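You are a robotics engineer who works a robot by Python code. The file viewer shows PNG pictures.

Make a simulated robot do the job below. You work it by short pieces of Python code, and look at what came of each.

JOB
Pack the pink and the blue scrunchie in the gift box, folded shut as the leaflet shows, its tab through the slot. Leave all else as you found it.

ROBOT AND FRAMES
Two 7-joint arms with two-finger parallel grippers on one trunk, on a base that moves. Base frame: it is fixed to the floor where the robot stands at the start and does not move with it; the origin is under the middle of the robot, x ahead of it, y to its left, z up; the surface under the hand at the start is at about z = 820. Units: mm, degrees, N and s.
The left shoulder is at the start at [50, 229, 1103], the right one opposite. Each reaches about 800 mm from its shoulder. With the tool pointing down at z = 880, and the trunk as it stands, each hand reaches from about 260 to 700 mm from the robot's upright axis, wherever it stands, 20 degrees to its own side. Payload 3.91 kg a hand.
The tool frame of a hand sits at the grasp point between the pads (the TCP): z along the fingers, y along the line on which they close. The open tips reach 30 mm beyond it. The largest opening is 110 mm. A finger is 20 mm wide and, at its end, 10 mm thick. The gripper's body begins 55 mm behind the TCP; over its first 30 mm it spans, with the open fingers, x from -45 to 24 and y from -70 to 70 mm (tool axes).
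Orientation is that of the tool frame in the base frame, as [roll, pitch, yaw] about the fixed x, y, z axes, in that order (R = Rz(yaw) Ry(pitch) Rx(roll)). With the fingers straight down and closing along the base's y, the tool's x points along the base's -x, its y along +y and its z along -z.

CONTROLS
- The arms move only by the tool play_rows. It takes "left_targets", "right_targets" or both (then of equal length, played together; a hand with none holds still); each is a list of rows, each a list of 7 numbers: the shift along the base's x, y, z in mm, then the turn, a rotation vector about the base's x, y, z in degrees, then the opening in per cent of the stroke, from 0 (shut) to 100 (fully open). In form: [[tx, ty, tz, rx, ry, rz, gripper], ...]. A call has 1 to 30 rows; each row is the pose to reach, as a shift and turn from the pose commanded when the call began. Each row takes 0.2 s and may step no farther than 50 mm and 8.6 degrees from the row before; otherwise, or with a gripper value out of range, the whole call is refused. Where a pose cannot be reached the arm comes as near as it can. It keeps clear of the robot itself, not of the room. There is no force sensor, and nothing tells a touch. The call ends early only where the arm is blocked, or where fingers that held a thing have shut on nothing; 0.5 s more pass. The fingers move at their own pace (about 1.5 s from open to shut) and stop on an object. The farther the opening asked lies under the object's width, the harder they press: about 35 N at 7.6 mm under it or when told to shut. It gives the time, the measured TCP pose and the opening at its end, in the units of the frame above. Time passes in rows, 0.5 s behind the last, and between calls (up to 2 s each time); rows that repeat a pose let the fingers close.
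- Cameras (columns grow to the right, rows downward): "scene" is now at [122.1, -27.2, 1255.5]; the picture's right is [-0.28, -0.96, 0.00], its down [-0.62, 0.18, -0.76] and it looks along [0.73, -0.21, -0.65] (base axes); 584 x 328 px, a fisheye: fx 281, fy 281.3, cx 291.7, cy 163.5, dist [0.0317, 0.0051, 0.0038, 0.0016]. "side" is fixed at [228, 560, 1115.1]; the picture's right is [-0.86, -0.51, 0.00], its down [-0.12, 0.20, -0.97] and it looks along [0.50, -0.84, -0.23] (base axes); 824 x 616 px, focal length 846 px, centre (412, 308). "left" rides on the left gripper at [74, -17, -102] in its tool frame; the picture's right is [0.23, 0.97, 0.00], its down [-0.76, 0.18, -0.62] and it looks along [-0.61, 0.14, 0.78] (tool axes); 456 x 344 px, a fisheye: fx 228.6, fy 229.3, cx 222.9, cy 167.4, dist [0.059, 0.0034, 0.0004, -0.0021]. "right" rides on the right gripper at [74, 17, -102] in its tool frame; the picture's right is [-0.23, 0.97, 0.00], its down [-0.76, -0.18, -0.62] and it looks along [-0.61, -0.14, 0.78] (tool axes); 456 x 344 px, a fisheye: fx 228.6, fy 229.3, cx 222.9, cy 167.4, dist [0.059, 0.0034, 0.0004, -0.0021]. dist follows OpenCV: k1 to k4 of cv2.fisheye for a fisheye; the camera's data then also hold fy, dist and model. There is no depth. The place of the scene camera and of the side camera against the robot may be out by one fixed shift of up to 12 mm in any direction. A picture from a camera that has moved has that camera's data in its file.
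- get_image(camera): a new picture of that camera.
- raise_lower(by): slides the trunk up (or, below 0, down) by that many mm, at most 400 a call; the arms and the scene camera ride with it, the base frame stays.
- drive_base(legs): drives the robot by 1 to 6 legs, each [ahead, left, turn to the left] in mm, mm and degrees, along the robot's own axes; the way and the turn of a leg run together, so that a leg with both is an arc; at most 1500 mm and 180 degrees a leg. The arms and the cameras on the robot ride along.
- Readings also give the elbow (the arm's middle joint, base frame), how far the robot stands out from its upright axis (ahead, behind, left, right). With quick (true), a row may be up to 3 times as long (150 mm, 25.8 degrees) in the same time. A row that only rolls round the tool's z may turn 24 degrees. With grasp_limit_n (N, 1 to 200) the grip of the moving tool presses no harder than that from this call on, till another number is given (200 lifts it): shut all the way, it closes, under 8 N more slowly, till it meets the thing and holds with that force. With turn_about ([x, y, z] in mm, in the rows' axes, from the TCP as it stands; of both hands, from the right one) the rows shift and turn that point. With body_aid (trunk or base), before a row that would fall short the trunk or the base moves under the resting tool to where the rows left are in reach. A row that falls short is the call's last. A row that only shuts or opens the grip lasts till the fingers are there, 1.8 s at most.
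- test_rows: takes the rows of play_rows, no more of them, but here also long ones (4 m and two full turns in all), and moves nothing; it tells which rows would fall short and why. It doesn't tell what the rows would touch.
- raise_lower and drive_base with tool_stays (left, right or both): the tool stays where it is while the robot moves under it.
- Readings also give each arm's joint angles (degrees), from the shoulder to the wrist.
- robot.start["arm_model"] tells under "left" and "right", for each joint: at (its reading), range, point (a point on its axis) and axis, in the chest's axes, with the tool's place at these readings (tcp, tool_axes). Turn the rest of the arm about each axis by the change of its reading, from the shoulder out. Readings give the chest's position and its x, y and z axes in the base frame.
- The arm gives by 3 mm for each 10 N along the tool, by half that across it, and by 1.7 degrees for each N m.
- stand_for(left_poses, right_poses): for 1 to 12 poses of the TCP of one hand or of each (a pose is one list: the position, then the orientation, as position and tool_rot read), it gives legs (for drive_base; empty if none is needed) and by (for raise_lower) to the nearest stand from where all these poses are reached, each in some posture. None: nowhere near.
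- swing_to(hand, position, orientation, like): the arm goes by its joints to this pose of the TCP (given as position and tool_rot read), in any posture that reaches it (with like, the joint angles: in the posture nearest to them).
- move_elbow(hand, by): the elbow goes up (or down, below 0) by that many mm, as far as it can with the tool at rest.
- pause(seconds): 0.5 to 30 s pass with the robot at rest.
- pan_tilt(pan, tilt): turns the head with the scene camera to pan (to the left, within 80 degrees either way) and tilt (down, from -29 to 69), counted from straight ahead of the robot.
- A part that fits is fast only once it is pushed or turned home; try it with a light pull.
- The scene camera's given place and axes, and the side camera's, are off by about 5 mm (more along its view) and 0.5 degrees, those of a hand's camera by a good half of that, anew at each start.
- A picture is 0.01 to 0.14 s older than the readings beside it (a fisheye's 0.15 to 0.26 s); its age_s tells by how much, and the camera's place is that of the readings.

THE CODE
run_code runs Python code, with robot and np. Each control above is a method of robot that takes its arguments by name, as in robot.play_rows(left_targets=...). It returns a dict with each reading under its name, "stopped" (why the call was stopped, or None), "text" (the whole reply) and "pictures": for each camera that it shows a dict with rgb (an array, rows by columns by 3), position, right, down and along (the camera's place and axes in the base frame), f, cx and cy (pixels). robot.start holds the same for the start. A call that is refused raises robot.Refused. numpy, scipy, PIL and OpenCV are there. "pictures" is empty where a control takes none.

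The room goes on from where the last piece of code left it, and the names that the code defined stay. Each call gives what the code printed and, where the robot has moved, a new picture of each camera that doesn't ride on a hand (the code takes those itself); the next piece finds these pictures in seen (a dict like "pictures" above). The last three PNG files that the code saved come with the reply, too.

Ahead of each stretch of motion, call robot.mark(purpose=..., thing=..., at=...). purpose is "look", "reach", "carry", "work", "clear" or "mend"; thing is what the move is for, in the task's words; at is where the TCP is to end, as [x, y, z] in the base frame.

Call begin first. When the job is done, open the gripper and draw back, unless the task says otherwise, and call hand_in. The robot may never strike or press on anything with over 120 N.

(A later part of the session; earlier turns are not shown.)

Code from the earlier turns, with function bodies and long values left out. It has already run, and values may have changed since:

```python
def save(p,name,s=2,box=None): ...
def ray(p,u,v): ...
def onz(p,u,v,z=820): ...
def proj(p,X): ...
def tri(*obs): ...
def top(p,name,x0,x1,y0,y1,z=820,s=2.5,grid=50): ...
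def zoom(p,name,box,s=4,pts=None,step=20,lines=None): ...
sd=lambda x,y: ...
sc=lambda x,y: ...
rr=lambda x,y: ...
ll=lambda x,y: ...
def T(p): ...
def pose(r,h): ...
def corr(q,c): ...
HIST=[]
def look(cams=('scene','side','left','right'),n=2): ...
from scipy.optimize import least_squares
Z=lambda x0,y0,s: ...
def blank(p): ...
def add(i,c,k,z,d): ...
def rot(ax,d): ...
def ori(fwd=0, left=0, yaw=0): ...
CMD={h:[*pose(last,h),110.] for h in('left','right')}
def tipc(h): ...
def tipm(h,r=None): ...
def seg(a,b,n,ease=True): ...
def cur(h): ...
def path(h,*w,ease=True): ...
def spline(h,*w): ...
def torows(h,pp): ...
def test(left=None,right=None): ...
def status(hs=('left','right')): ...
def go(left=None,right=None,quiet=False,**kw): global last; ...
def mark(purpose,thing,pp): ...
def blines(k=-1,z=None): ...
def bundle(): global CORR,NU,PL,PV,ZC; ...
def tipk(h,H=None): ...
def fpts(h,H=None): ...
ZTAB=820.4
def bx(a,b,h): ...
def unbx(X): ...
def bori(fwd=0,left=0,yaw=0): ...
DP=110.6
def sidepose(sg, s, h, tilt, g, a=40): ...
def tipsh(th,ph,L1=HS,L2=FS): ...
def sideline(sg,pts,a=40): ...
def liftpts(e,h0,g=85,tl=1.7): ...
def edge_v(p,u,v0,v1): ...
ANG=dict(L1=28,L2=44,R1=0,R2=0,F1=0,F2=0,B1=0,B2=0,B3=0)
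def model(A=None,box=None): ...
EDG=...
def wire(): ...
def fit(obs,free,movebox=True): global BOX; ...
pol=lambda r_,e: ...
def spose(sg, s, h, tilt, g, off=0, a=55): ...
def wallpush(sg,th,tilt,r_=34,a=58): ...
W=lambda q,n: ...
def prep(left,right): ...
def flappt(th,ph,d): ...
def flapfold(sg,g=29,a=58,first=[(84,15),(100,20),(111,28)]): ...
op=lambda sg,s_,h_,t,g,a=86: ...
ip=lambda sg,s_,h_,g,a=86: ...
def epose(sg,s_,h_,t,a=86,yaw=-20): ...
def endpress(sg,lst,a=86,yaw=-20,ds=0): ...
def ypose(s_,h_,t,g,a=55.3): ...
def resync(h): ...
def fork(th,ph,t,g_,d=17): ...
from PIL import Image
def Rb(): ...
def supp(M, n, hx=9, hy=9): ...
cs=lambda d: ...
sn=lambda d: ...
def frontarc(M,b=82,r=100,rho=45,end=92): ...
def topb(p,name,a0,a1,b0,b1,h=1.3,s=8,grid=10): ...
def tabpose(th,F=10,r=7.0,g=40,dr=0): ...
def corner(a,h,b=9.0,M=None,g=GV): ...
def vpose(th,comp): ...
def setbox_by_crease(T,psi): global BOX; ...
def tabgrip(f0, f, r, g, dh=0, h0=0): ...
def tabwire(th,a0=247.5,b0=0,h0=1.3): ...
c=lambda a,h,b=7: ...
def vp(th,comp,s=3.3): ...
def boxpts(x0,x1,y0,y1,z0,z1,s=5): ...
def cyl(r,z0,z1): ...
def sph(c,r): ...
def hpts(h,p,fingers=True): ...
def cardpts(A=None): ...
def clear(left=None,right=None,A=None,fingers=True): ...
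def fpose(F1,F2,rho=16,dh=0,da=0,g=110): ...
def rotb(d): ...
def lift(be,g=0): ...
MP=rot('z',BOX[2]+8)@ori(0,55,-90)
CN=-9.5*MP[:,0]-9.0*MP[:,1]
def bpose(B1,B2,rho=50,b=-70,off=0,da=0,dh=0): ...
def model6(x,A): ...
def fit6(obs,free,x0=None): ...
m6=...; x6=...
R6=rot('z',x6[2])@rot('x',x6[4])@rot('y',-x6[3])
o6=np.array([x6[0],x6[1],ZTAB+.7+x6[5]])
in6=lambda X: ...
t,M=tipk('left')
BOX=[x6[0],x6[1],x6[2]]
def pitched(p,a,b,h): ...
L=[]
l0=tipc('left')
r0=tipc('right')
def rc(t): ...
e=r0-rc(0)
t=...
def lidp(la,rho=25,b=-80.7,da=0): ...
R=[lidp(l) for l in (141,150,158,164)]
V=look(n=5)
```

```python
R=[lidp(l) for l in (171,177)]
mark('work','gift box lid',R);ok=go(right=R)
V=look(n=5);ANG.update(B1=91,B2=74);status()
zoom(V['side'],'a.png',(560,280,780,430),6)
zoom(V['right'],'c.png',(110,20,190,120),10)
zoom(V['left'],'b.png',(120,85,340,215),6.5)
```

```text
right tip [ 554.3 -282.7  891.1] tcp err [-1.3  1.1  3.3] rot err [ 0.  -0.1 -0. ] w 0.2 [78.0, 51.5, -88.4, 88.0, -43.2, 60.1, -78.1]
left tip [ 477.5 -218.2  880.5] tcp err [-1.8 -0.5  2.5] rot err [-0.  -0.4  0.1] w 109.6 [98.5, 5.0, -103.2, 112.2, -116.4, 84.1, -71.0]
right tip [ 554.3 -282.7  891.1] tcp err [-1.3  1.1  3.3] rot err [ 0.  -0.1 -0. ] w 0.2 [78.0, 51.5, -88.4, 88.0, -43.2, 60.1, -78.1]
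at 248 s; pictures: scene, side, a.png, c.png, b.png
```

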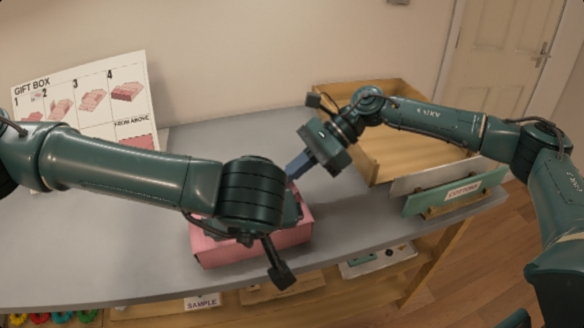

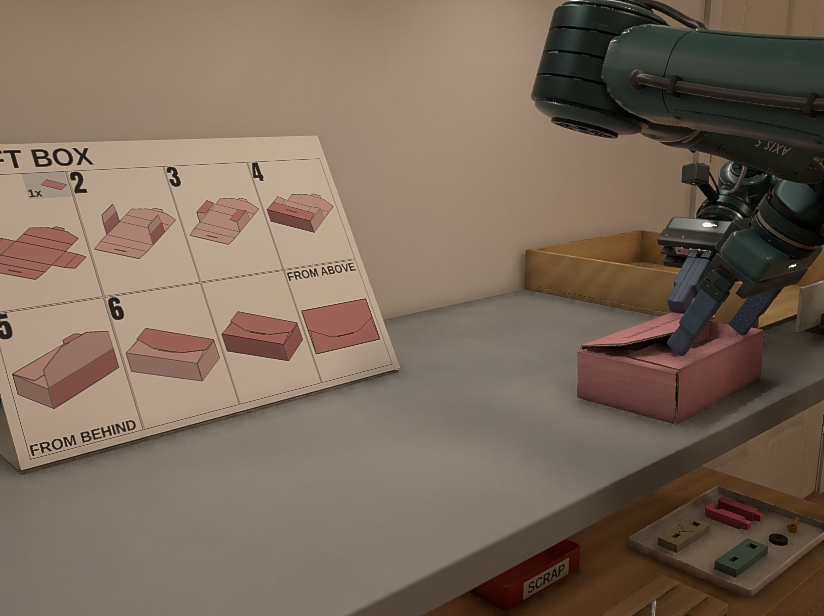

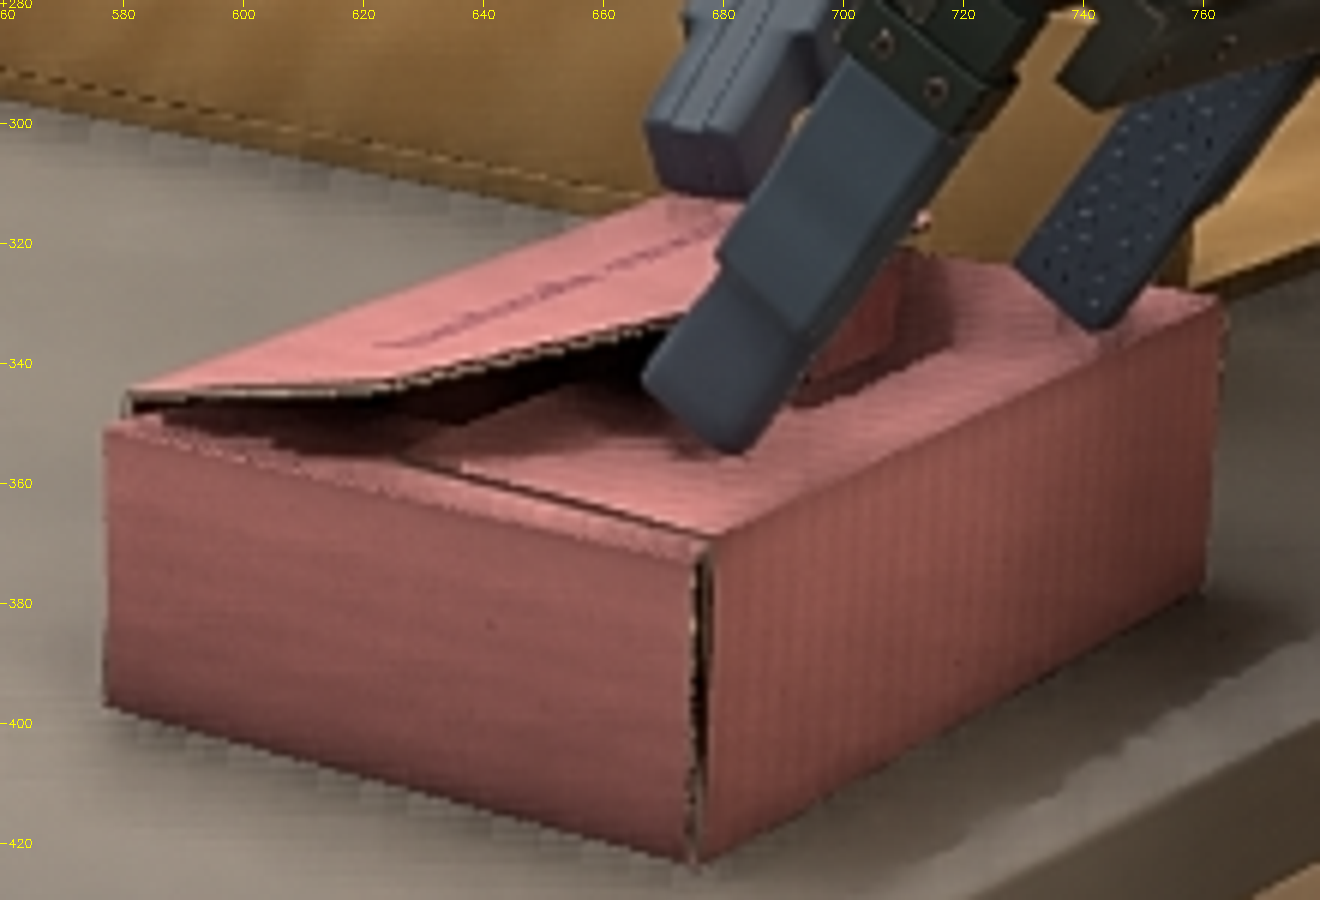

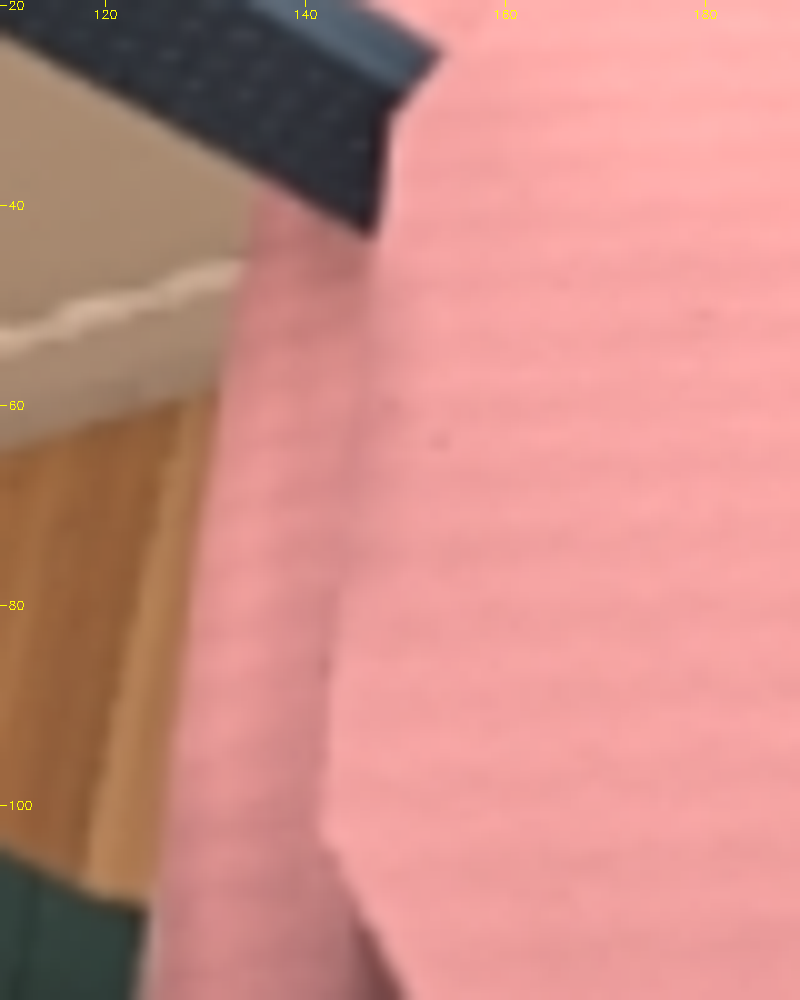

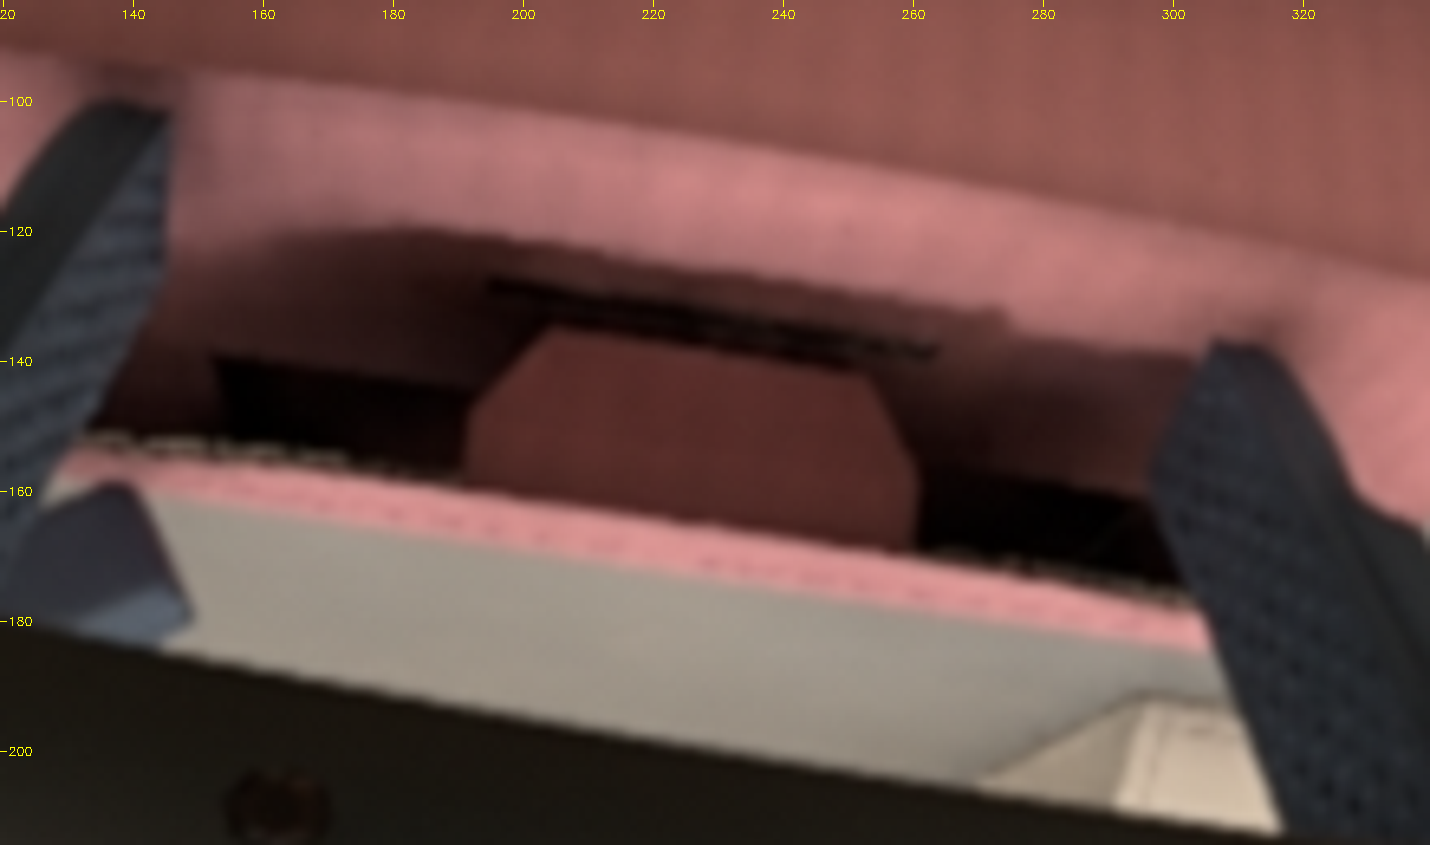

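```python
def bright(H,c,box,s,gam=.55):
    im=np.array(Image.fromarray(H[c]['rgb']).crop(box).resize(((box[2]-box[0])*s,(box[3]-box[1])*s),Image.BICUBIC)).astype(float)
    return np.clip((im/180)**gam*255,0,255).astype(np.uint8)
Image.fromarray(np.hstack([bright(HIST[-2],'side',(680,310,725,355),16,.8),bright(HIST[-1],'side',(680,310,725,355),16,.8)])).save('a.png')
zs=Z(560,280,6);zl=Z(120,85,6.5)
S,e1=tri((V['side'],*zs(877,345)),(V['left'],*zl(488,285)));T_,e2=tri((V['side'],*zs(878,353)),(V['left'],*zl(556,325)))
print(unbx(S),e1,unbx(T_),e2)
```

```text
[ 34.17599598 -27.03460998  55.7       ] [0.9, 0.9] [ 31.070866   -18.49422545  58.7       ] [3.1, 3.1]
at 248 s; pictures: a.png
```

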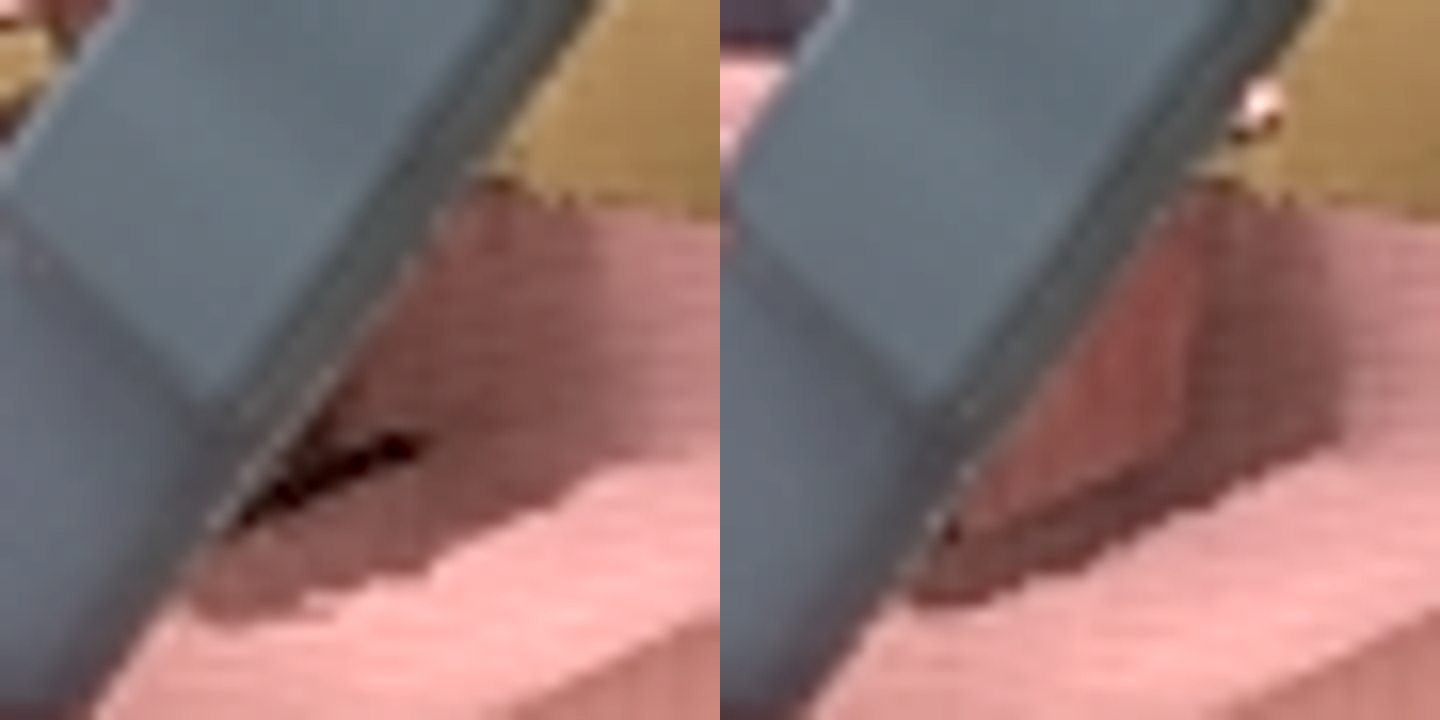

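```python
zs=Z(680,310,16)
S,e1=tri((V['side'],*zs(428,438)),(V['left'],*zl(488,285)));print('slot r',unbx(S),e1)
for a,b in (((455,440),(556,325)),((255,540),(868,374))):
    T_,e2=tri((V['side'],*zs(*a)),(V['left'],*zl(*b)));print('tab',unbx(T_),e2)
T_,e2=tri((V['side'],*zs(560,110)),(V['right'],*Z(110,20,10)(322,832)));print('Le_r',unbx(T_),e2)
t,M=tipk('left');print([unbx(t+x*M[:,0]+s*56*M[:,1]).round(1) for s in(1,-1) for x in(9.5,-9.5)])
```

```text
slot r [ 33.4847967  -26.88546723  56.        ] [0.9, 0.9]
tab [ 28.67684791 -18.32488148  60.4       ] [2.8, 2.8]
tab [26.96493865 15.5804185  61.1       ] [3.2, 3.2]
Le_r [ 31.42792255 -40.37395376  76.        ] [0.2, 0.2]
[array([19.9, 52.2, 56.9]), array([36.2, 50.6, 66.5]), array([  8.5, -59.2,  57. ]), array([ 24.8, -60.9,  66.6])]
at 248 s; pictures: none, as the robot has not moved
```

```python
V=look(n=6)
Image.fromarray(np.hstack([bright(HIST[-3],'side',(680,310,725,355),16,.8),bright(HIST[-1],'side',(680,310,725,355),16,.8)])).save('a.png')
Image.fromarray(np.vstack([bright(HIST[-2],'left',(175,115,280,175),9),bright(HIST[-1],'left',(175,115,280,175),9)])).save('b.png')
print(unbx(V['side']['position']),unbx(V['left']['position']),unbx(V['right']['position']))
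```

```text
[-344.15718539  836.11304672  299.3361231 ] [-110.31853593   -9.87834041  140.69283146] [ 110.64036872 -140.32781891  207.42997424]
at 248 s; pictures: a.png, b.png
```

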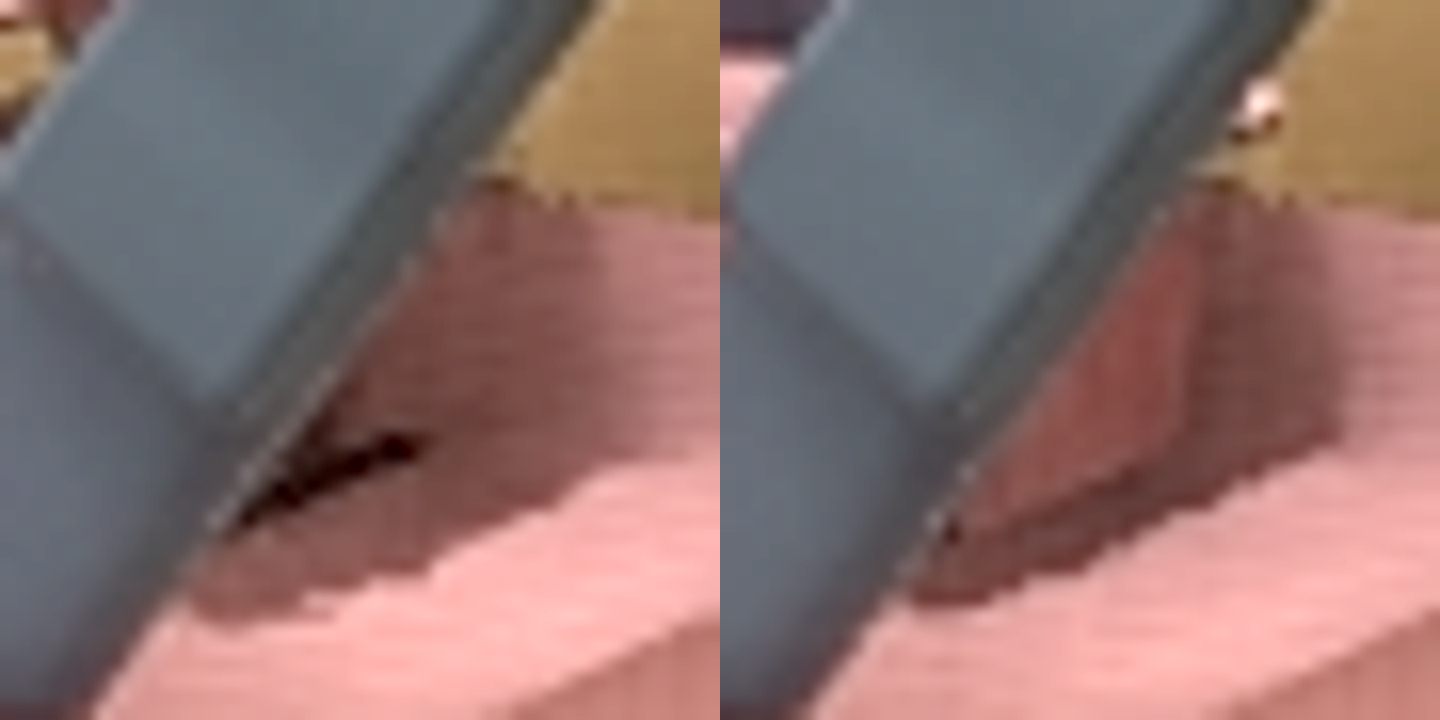

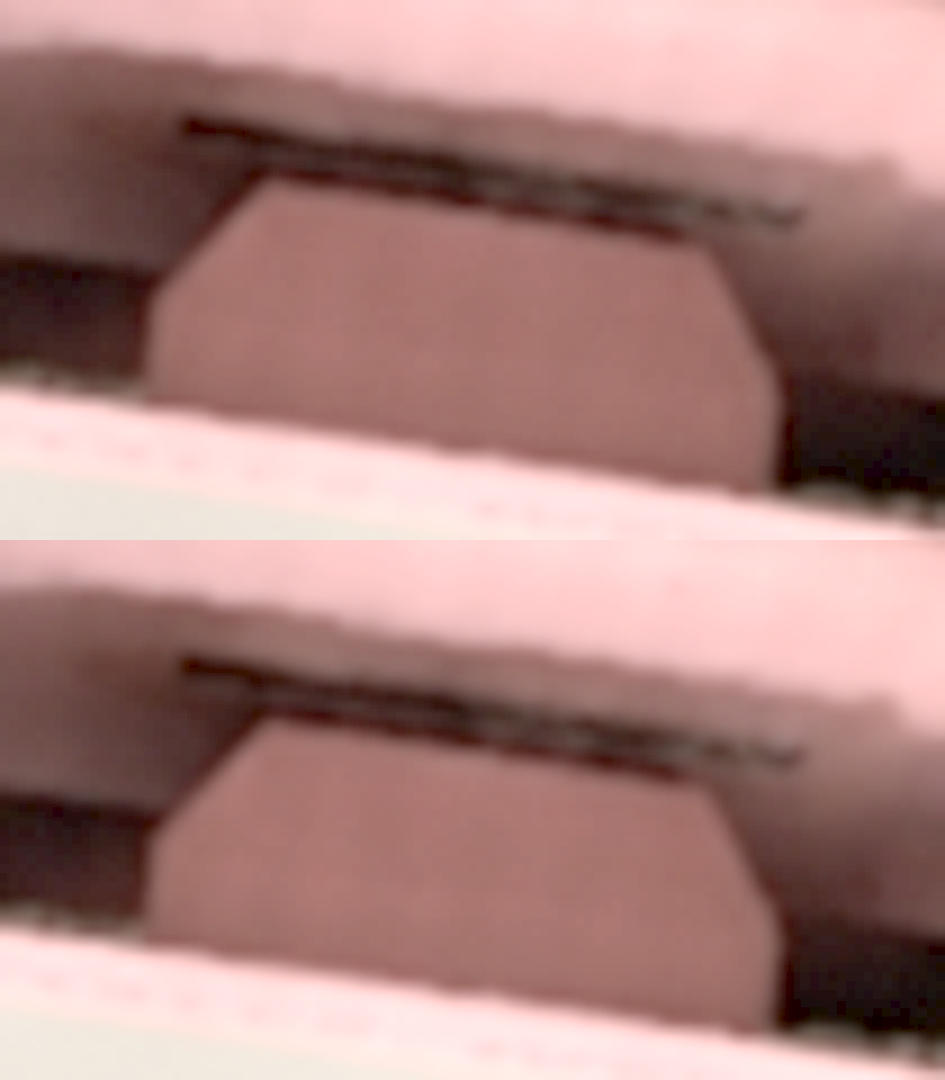

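```python
last=robot.pause(seconds=0.5)
V=look(n=5)
Image.fromarray(np.hstack([bright(HIST[-4],'side',(680,310,725,355),16,.8),bright(HIST[-1],'side',(680,310,725,355),16,.8)])).save('a.png')
Image.fromarray(np.vstack([bright(HIST[-2],'left',(175,115,280,175),9),bright(HIST[-1],'left',(175,115,280,175),9)])).save('b.png')
status()
```

```text
left tip [ 477.6 -218.2  880.5] tcp err [-1.7 -0.4  2.5] rot err [-0.  -0.4  0.1] w 109.6 [98.5, 5.0, -103.2, 112.2, -116.4, 84.1, -70.9]
right tip [ 554.4 -282.6  891. ] tcp err [-1.1  1.1  3.2] rot err [ 0.  -0.1  0.1] w 0.2 [78.0, 51.4, -88.4, 88.0, -43.2, 60.1, -78.1]
at 249 s; pictures: scene, side, a.png, b.png
```

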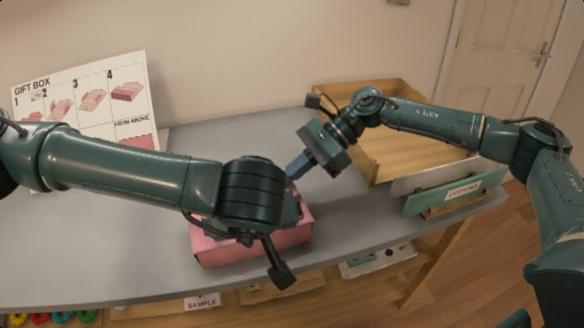

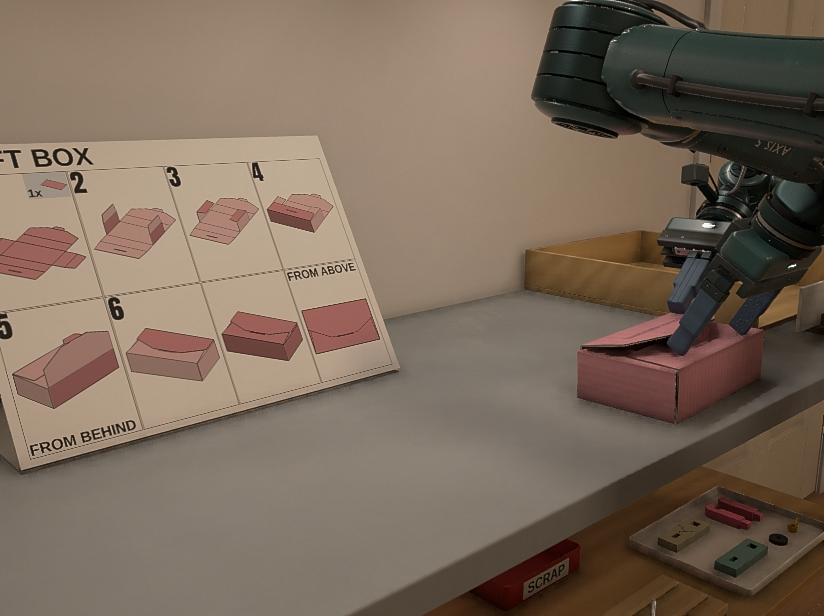

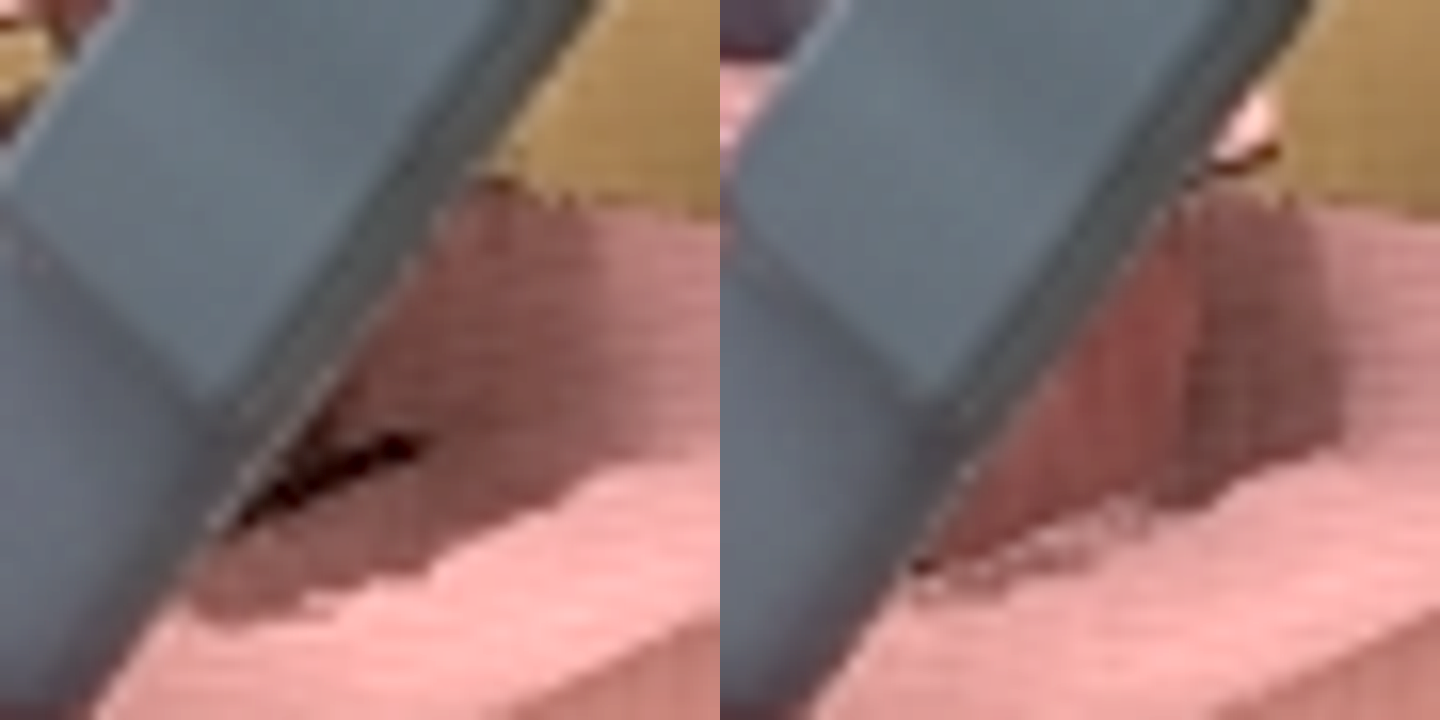

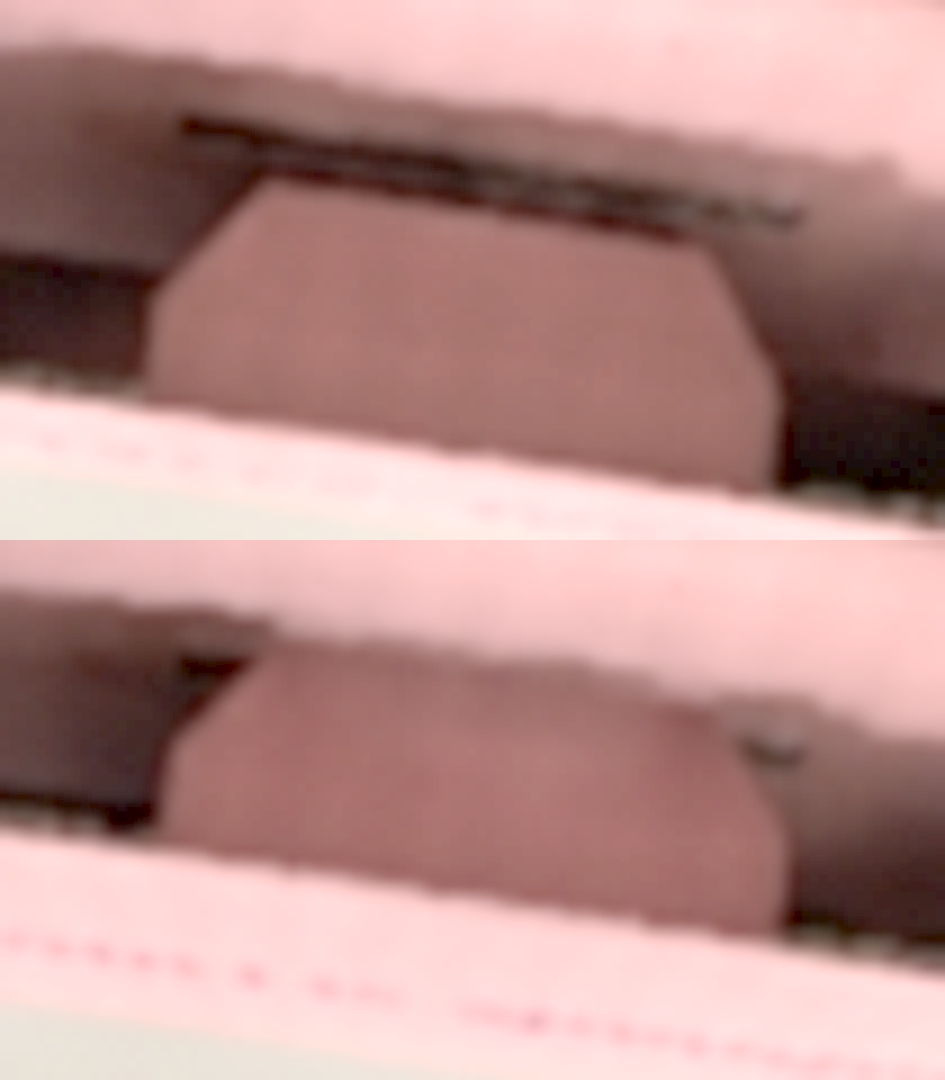

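```python
def rect(p,a0,a1,b0,b1,h,s=12):
    im=topb(p,None,a0,a1,b0,b1,h=h,s=s,grid=5).astype(float);return np.clip((im/200)**.6*255,0,255).astype(np.uint8)
Vold=corr(HIST[-4]['left'],'left');Vold={**V['left'],'rgb':Vold['rgb']}
Image.fromarray(np.hstack([rect(Vold,-5,75,-30,30,56.3),rect(V['left'],-5,75,-30,30,56.3)])).save('a.png')
So={**V['side'],'rgb':HIST[-4]['side']['rgb']}
Image.fromarray(np.hstack([rect(So,-5,75,-50,10,56.3),rect(V['side'],-5,75,-50,10,56.3)])).save('b.png')
zoom(V['right'],'c.png',(110,20,280,210),6)
```

```text
at 249 s; pictures: a.png, b.png, c.png
```

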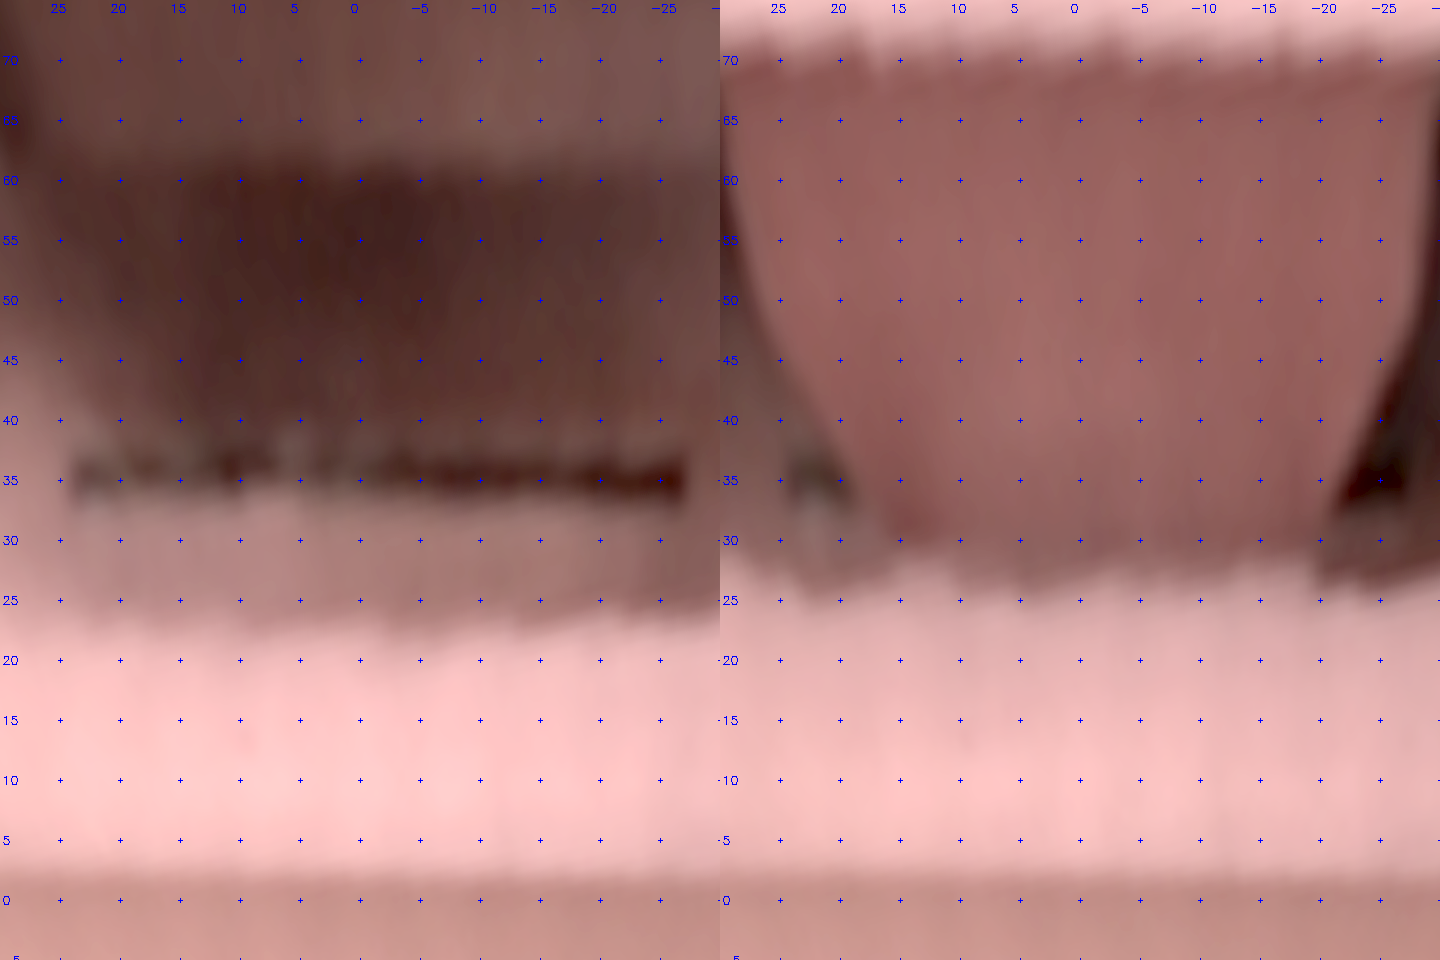

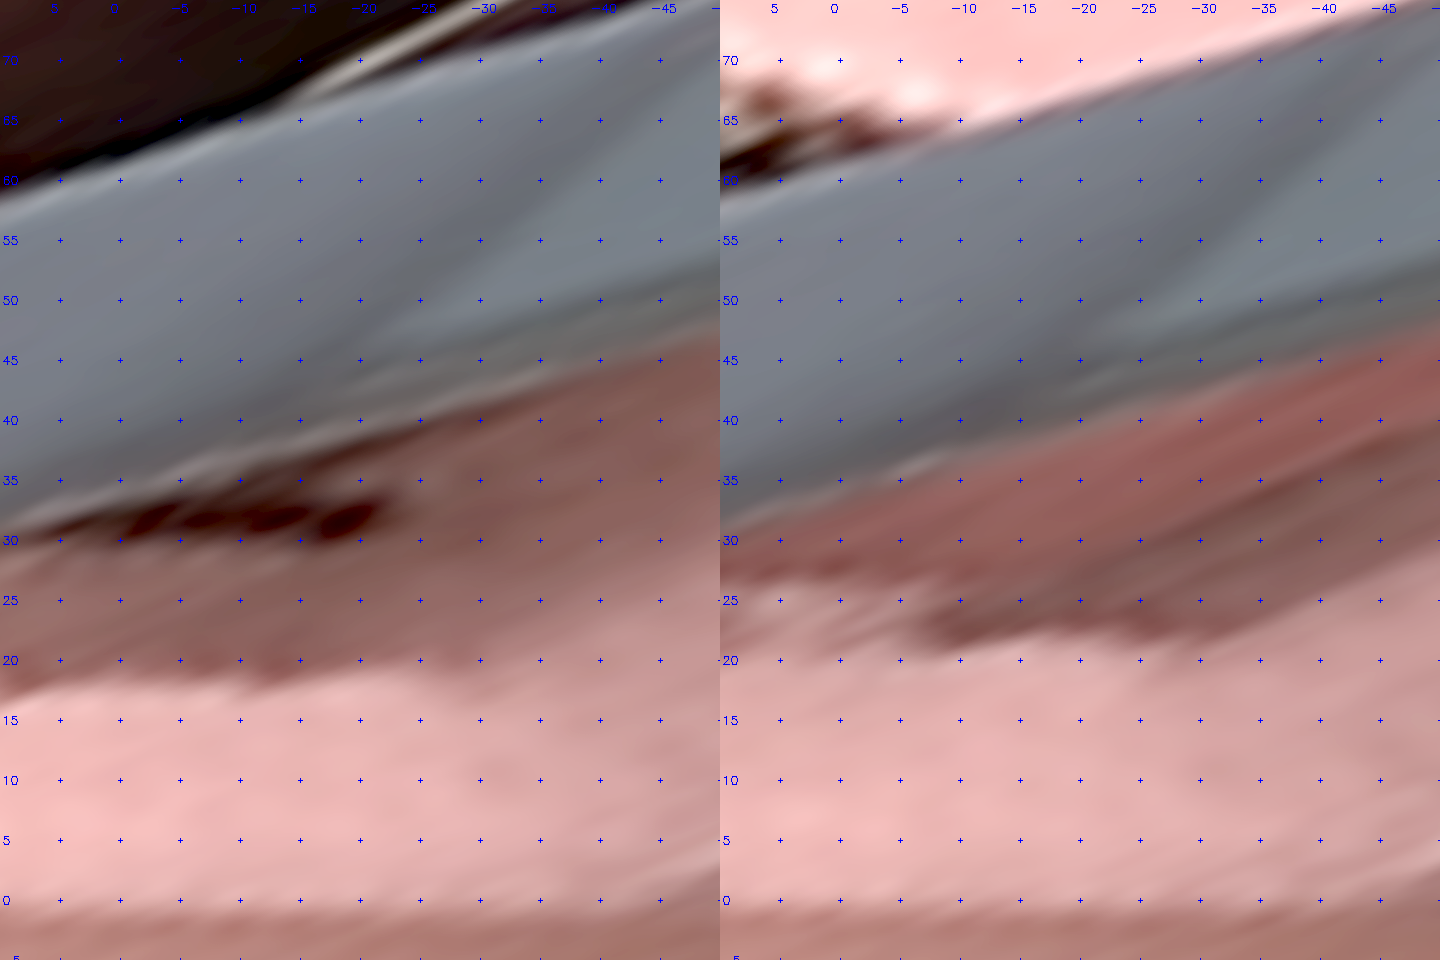

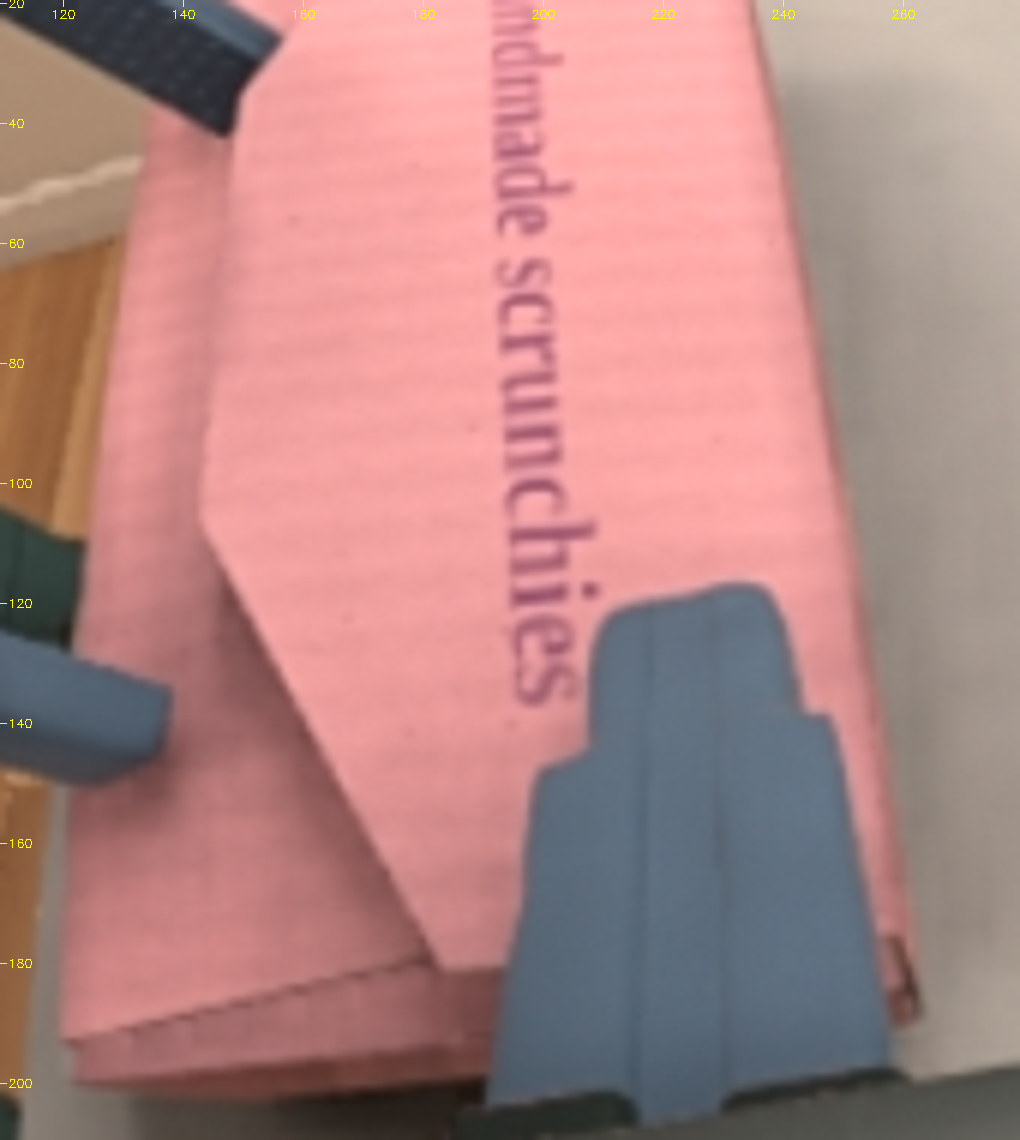

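```python
import inspect
status()
print(BOX, ANG)
V=look(n=3)
zoom(V['side'],'s.png',(560,280,780,430),6)
zoom(V['left'],'l.png',(120,85,340,215),6.5)
from PIL import Image
Image.fromarray(rect(V['left'],-5,75,-30,30,56.3)).save('r.png')
```

```text
left tip [ 477.6 -218.2  880.5] tcp err [-1.7 -0.4  2.5] rot err [-0.  -0.4  0.1] w 109.6 [98.5, 5.0, -103.2, 112.2, -116.4, 84.1, -70.9]
right tip [ 554.4 -282.6  891. ] tcp err [-1.1  1.1  3.2] rot err [ 0.  -0.1  0.1] w 0.2 [78.0, 51.4, -88.4, 88.0, -43.2, 60.1, -78.1]
[np.float64(457.3016246071358), np.float64(-215.6442306829818), np.float64(4.046151787336358)] {'L1': 84.0, 'L2': 95.6, 'R1': 87.3, 'R2': 95.3, 'F1': 89.9, 'F2': 90, 'B1': 91, 'B2': 74, 'B3': 100}
at 249 s; pictures: s.png, l.png, r.png
```

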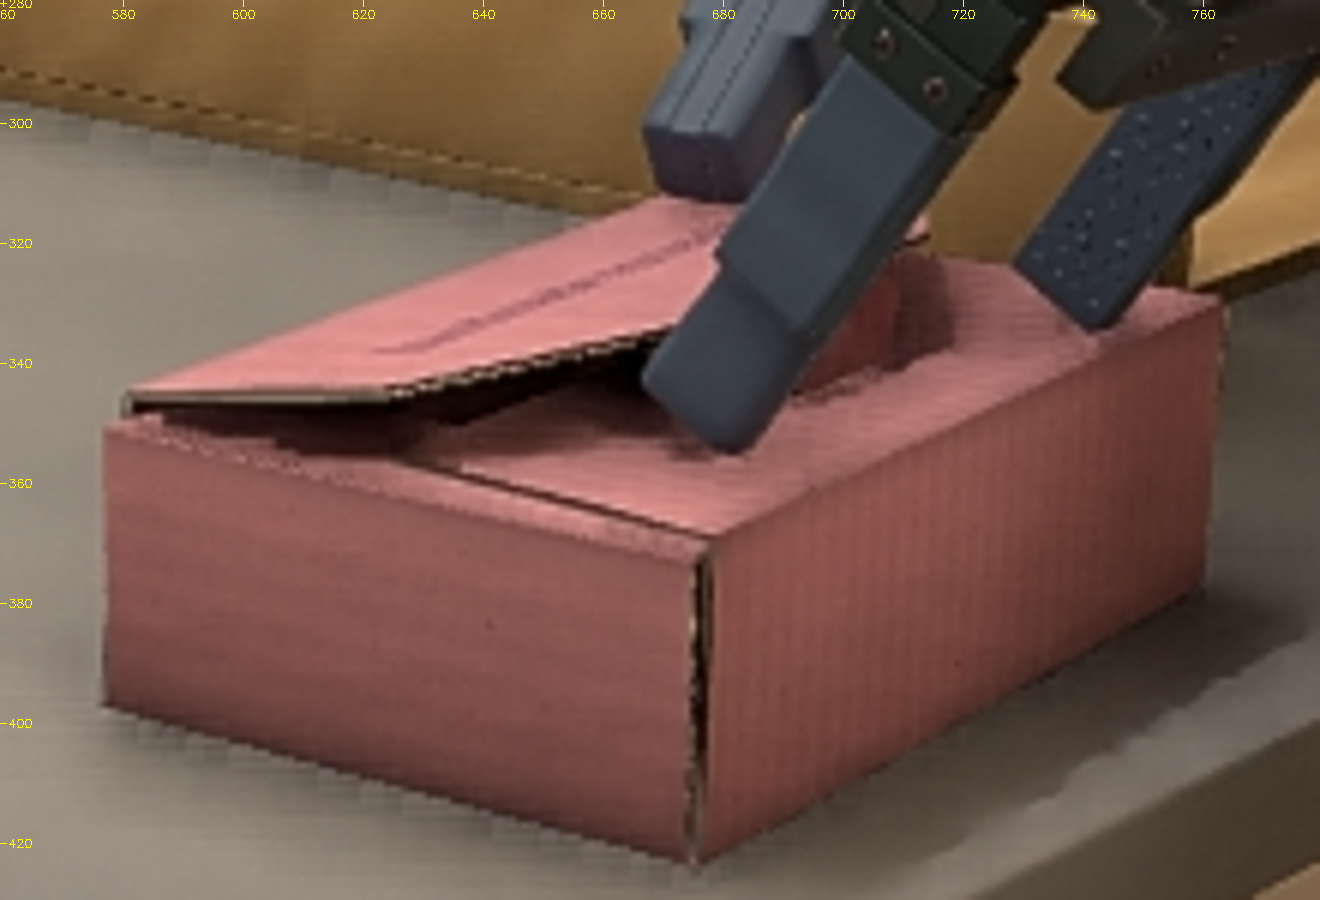

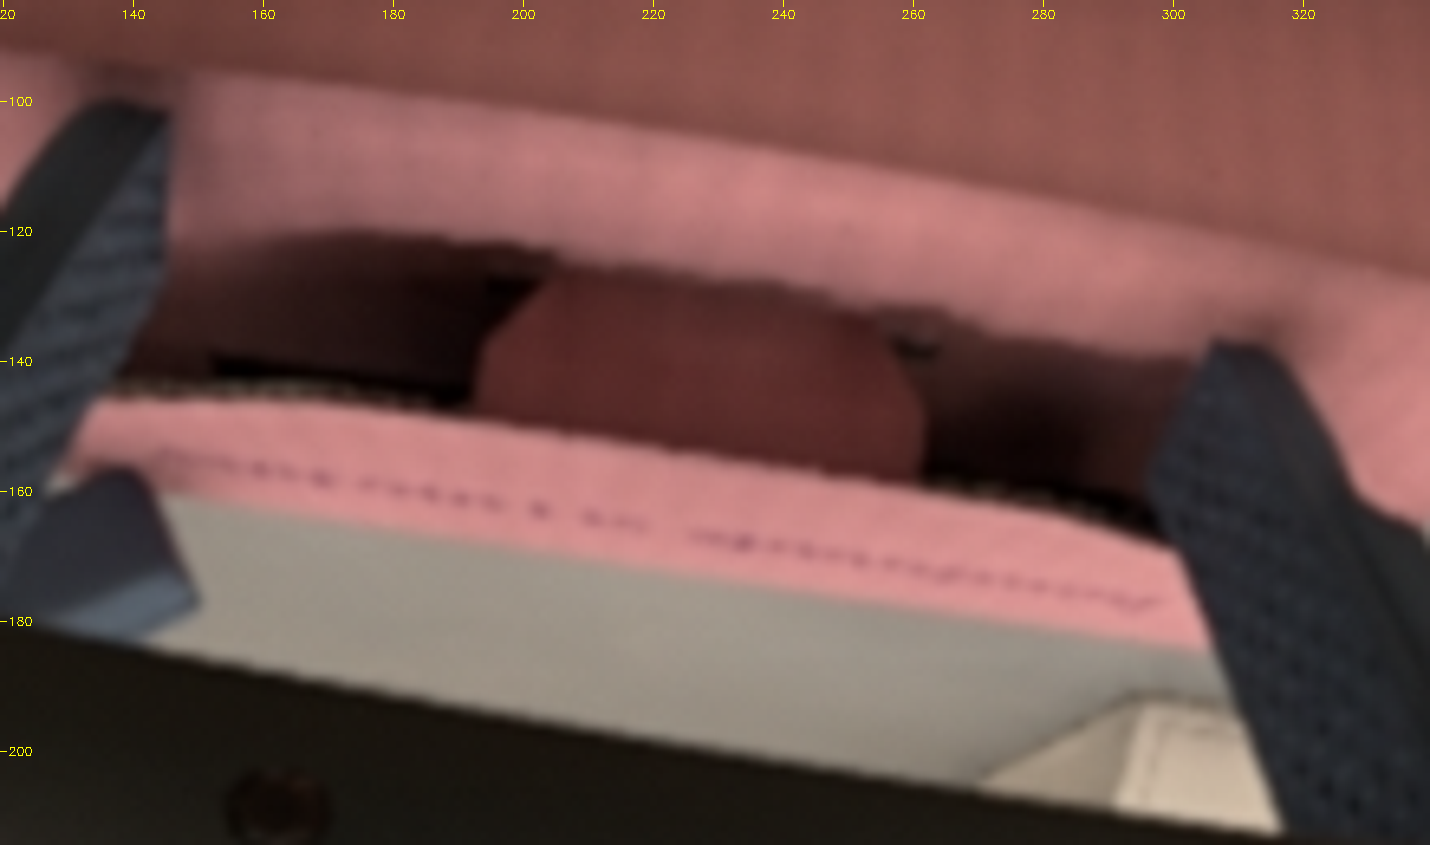

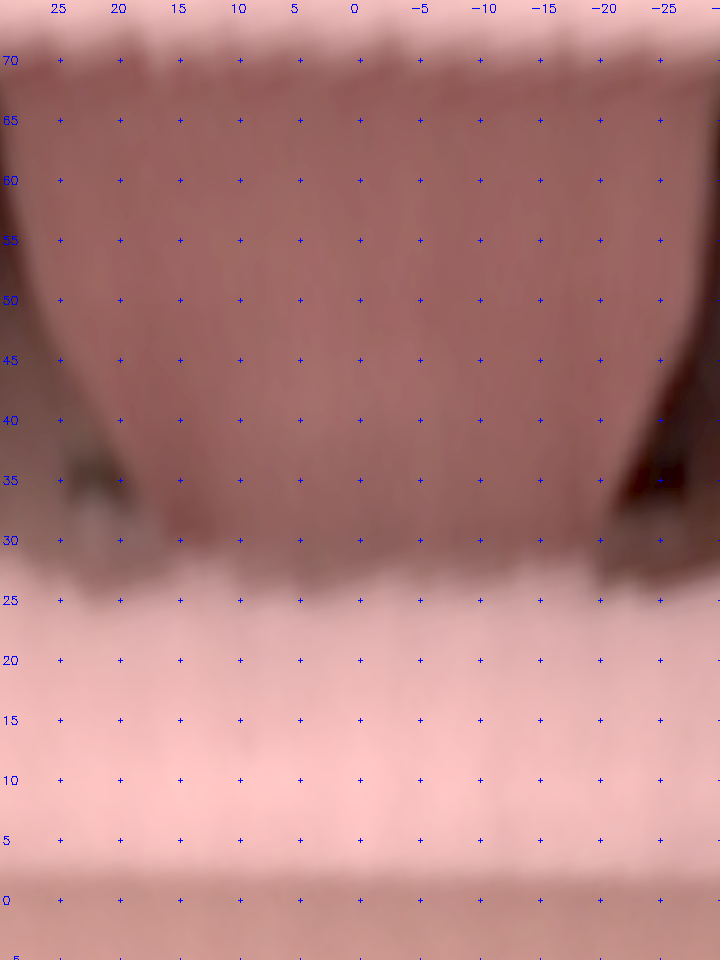

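```python
R=spline('right',W(lidp(174),2),W(lidp(174,da=5),5))
print(len(R), [unbx(r[0]).round(1) for r in R])
mark('work','gift box lid tab over the slot',R)
go(right=R)
last=robot.pause(seconds=0.5)
status()
def views(n=3):
    global V
    V=look(n=n)
    zoom(V['side'],'s.png',(560,280,780,430),6)
    zoom(V['left'],'l.png',(120,85,340,215),6.5)
    Image.fromarray(rect(V['left'],-5,75,-30,30,56.3)).save('r.png')
views()
```

```text
7 [array([ 93.2, -74.9,  68. ]), array([ 93.3, -74.9,  68.7]), array([ 93.9, -74.9,  68.7]), array([ 95.2, -74.9,  68.7]), array([ 96.6, -74.9,  68.7]), array([ 97.8, -74.9,  68.7]), array([ 98.3, -74.9,  68.7])]
right tip [ 558.7 -282.1  891.7] tcp err [-1.9  1.4  2.6] rot err [0.1 0.1 0.1] w 0.2 [78.1, 50.8, -88.1, 86.9, -43.1, 60.8, -78.1]
left tip [ 478.  -218.3  880.6] tcp err [-1.4 -0.6  2.5] rot err [-0.  -0.7  0.1] w 109.6 [98.5, 4.9, -103.2, 112.1, -116.4, 84.1, -70.9]
right tip [ 558.8 -282.   891.7] tcp err [-1.8  1.4  2.6] rot err [0.1 0.1 0.1] w 0.2 [78.1, 50.8, -88.1, 86.9, -43.1, 60.7, -78.2]
at 251 s; pictures: scene, side, s.png, l.png, r.png
```

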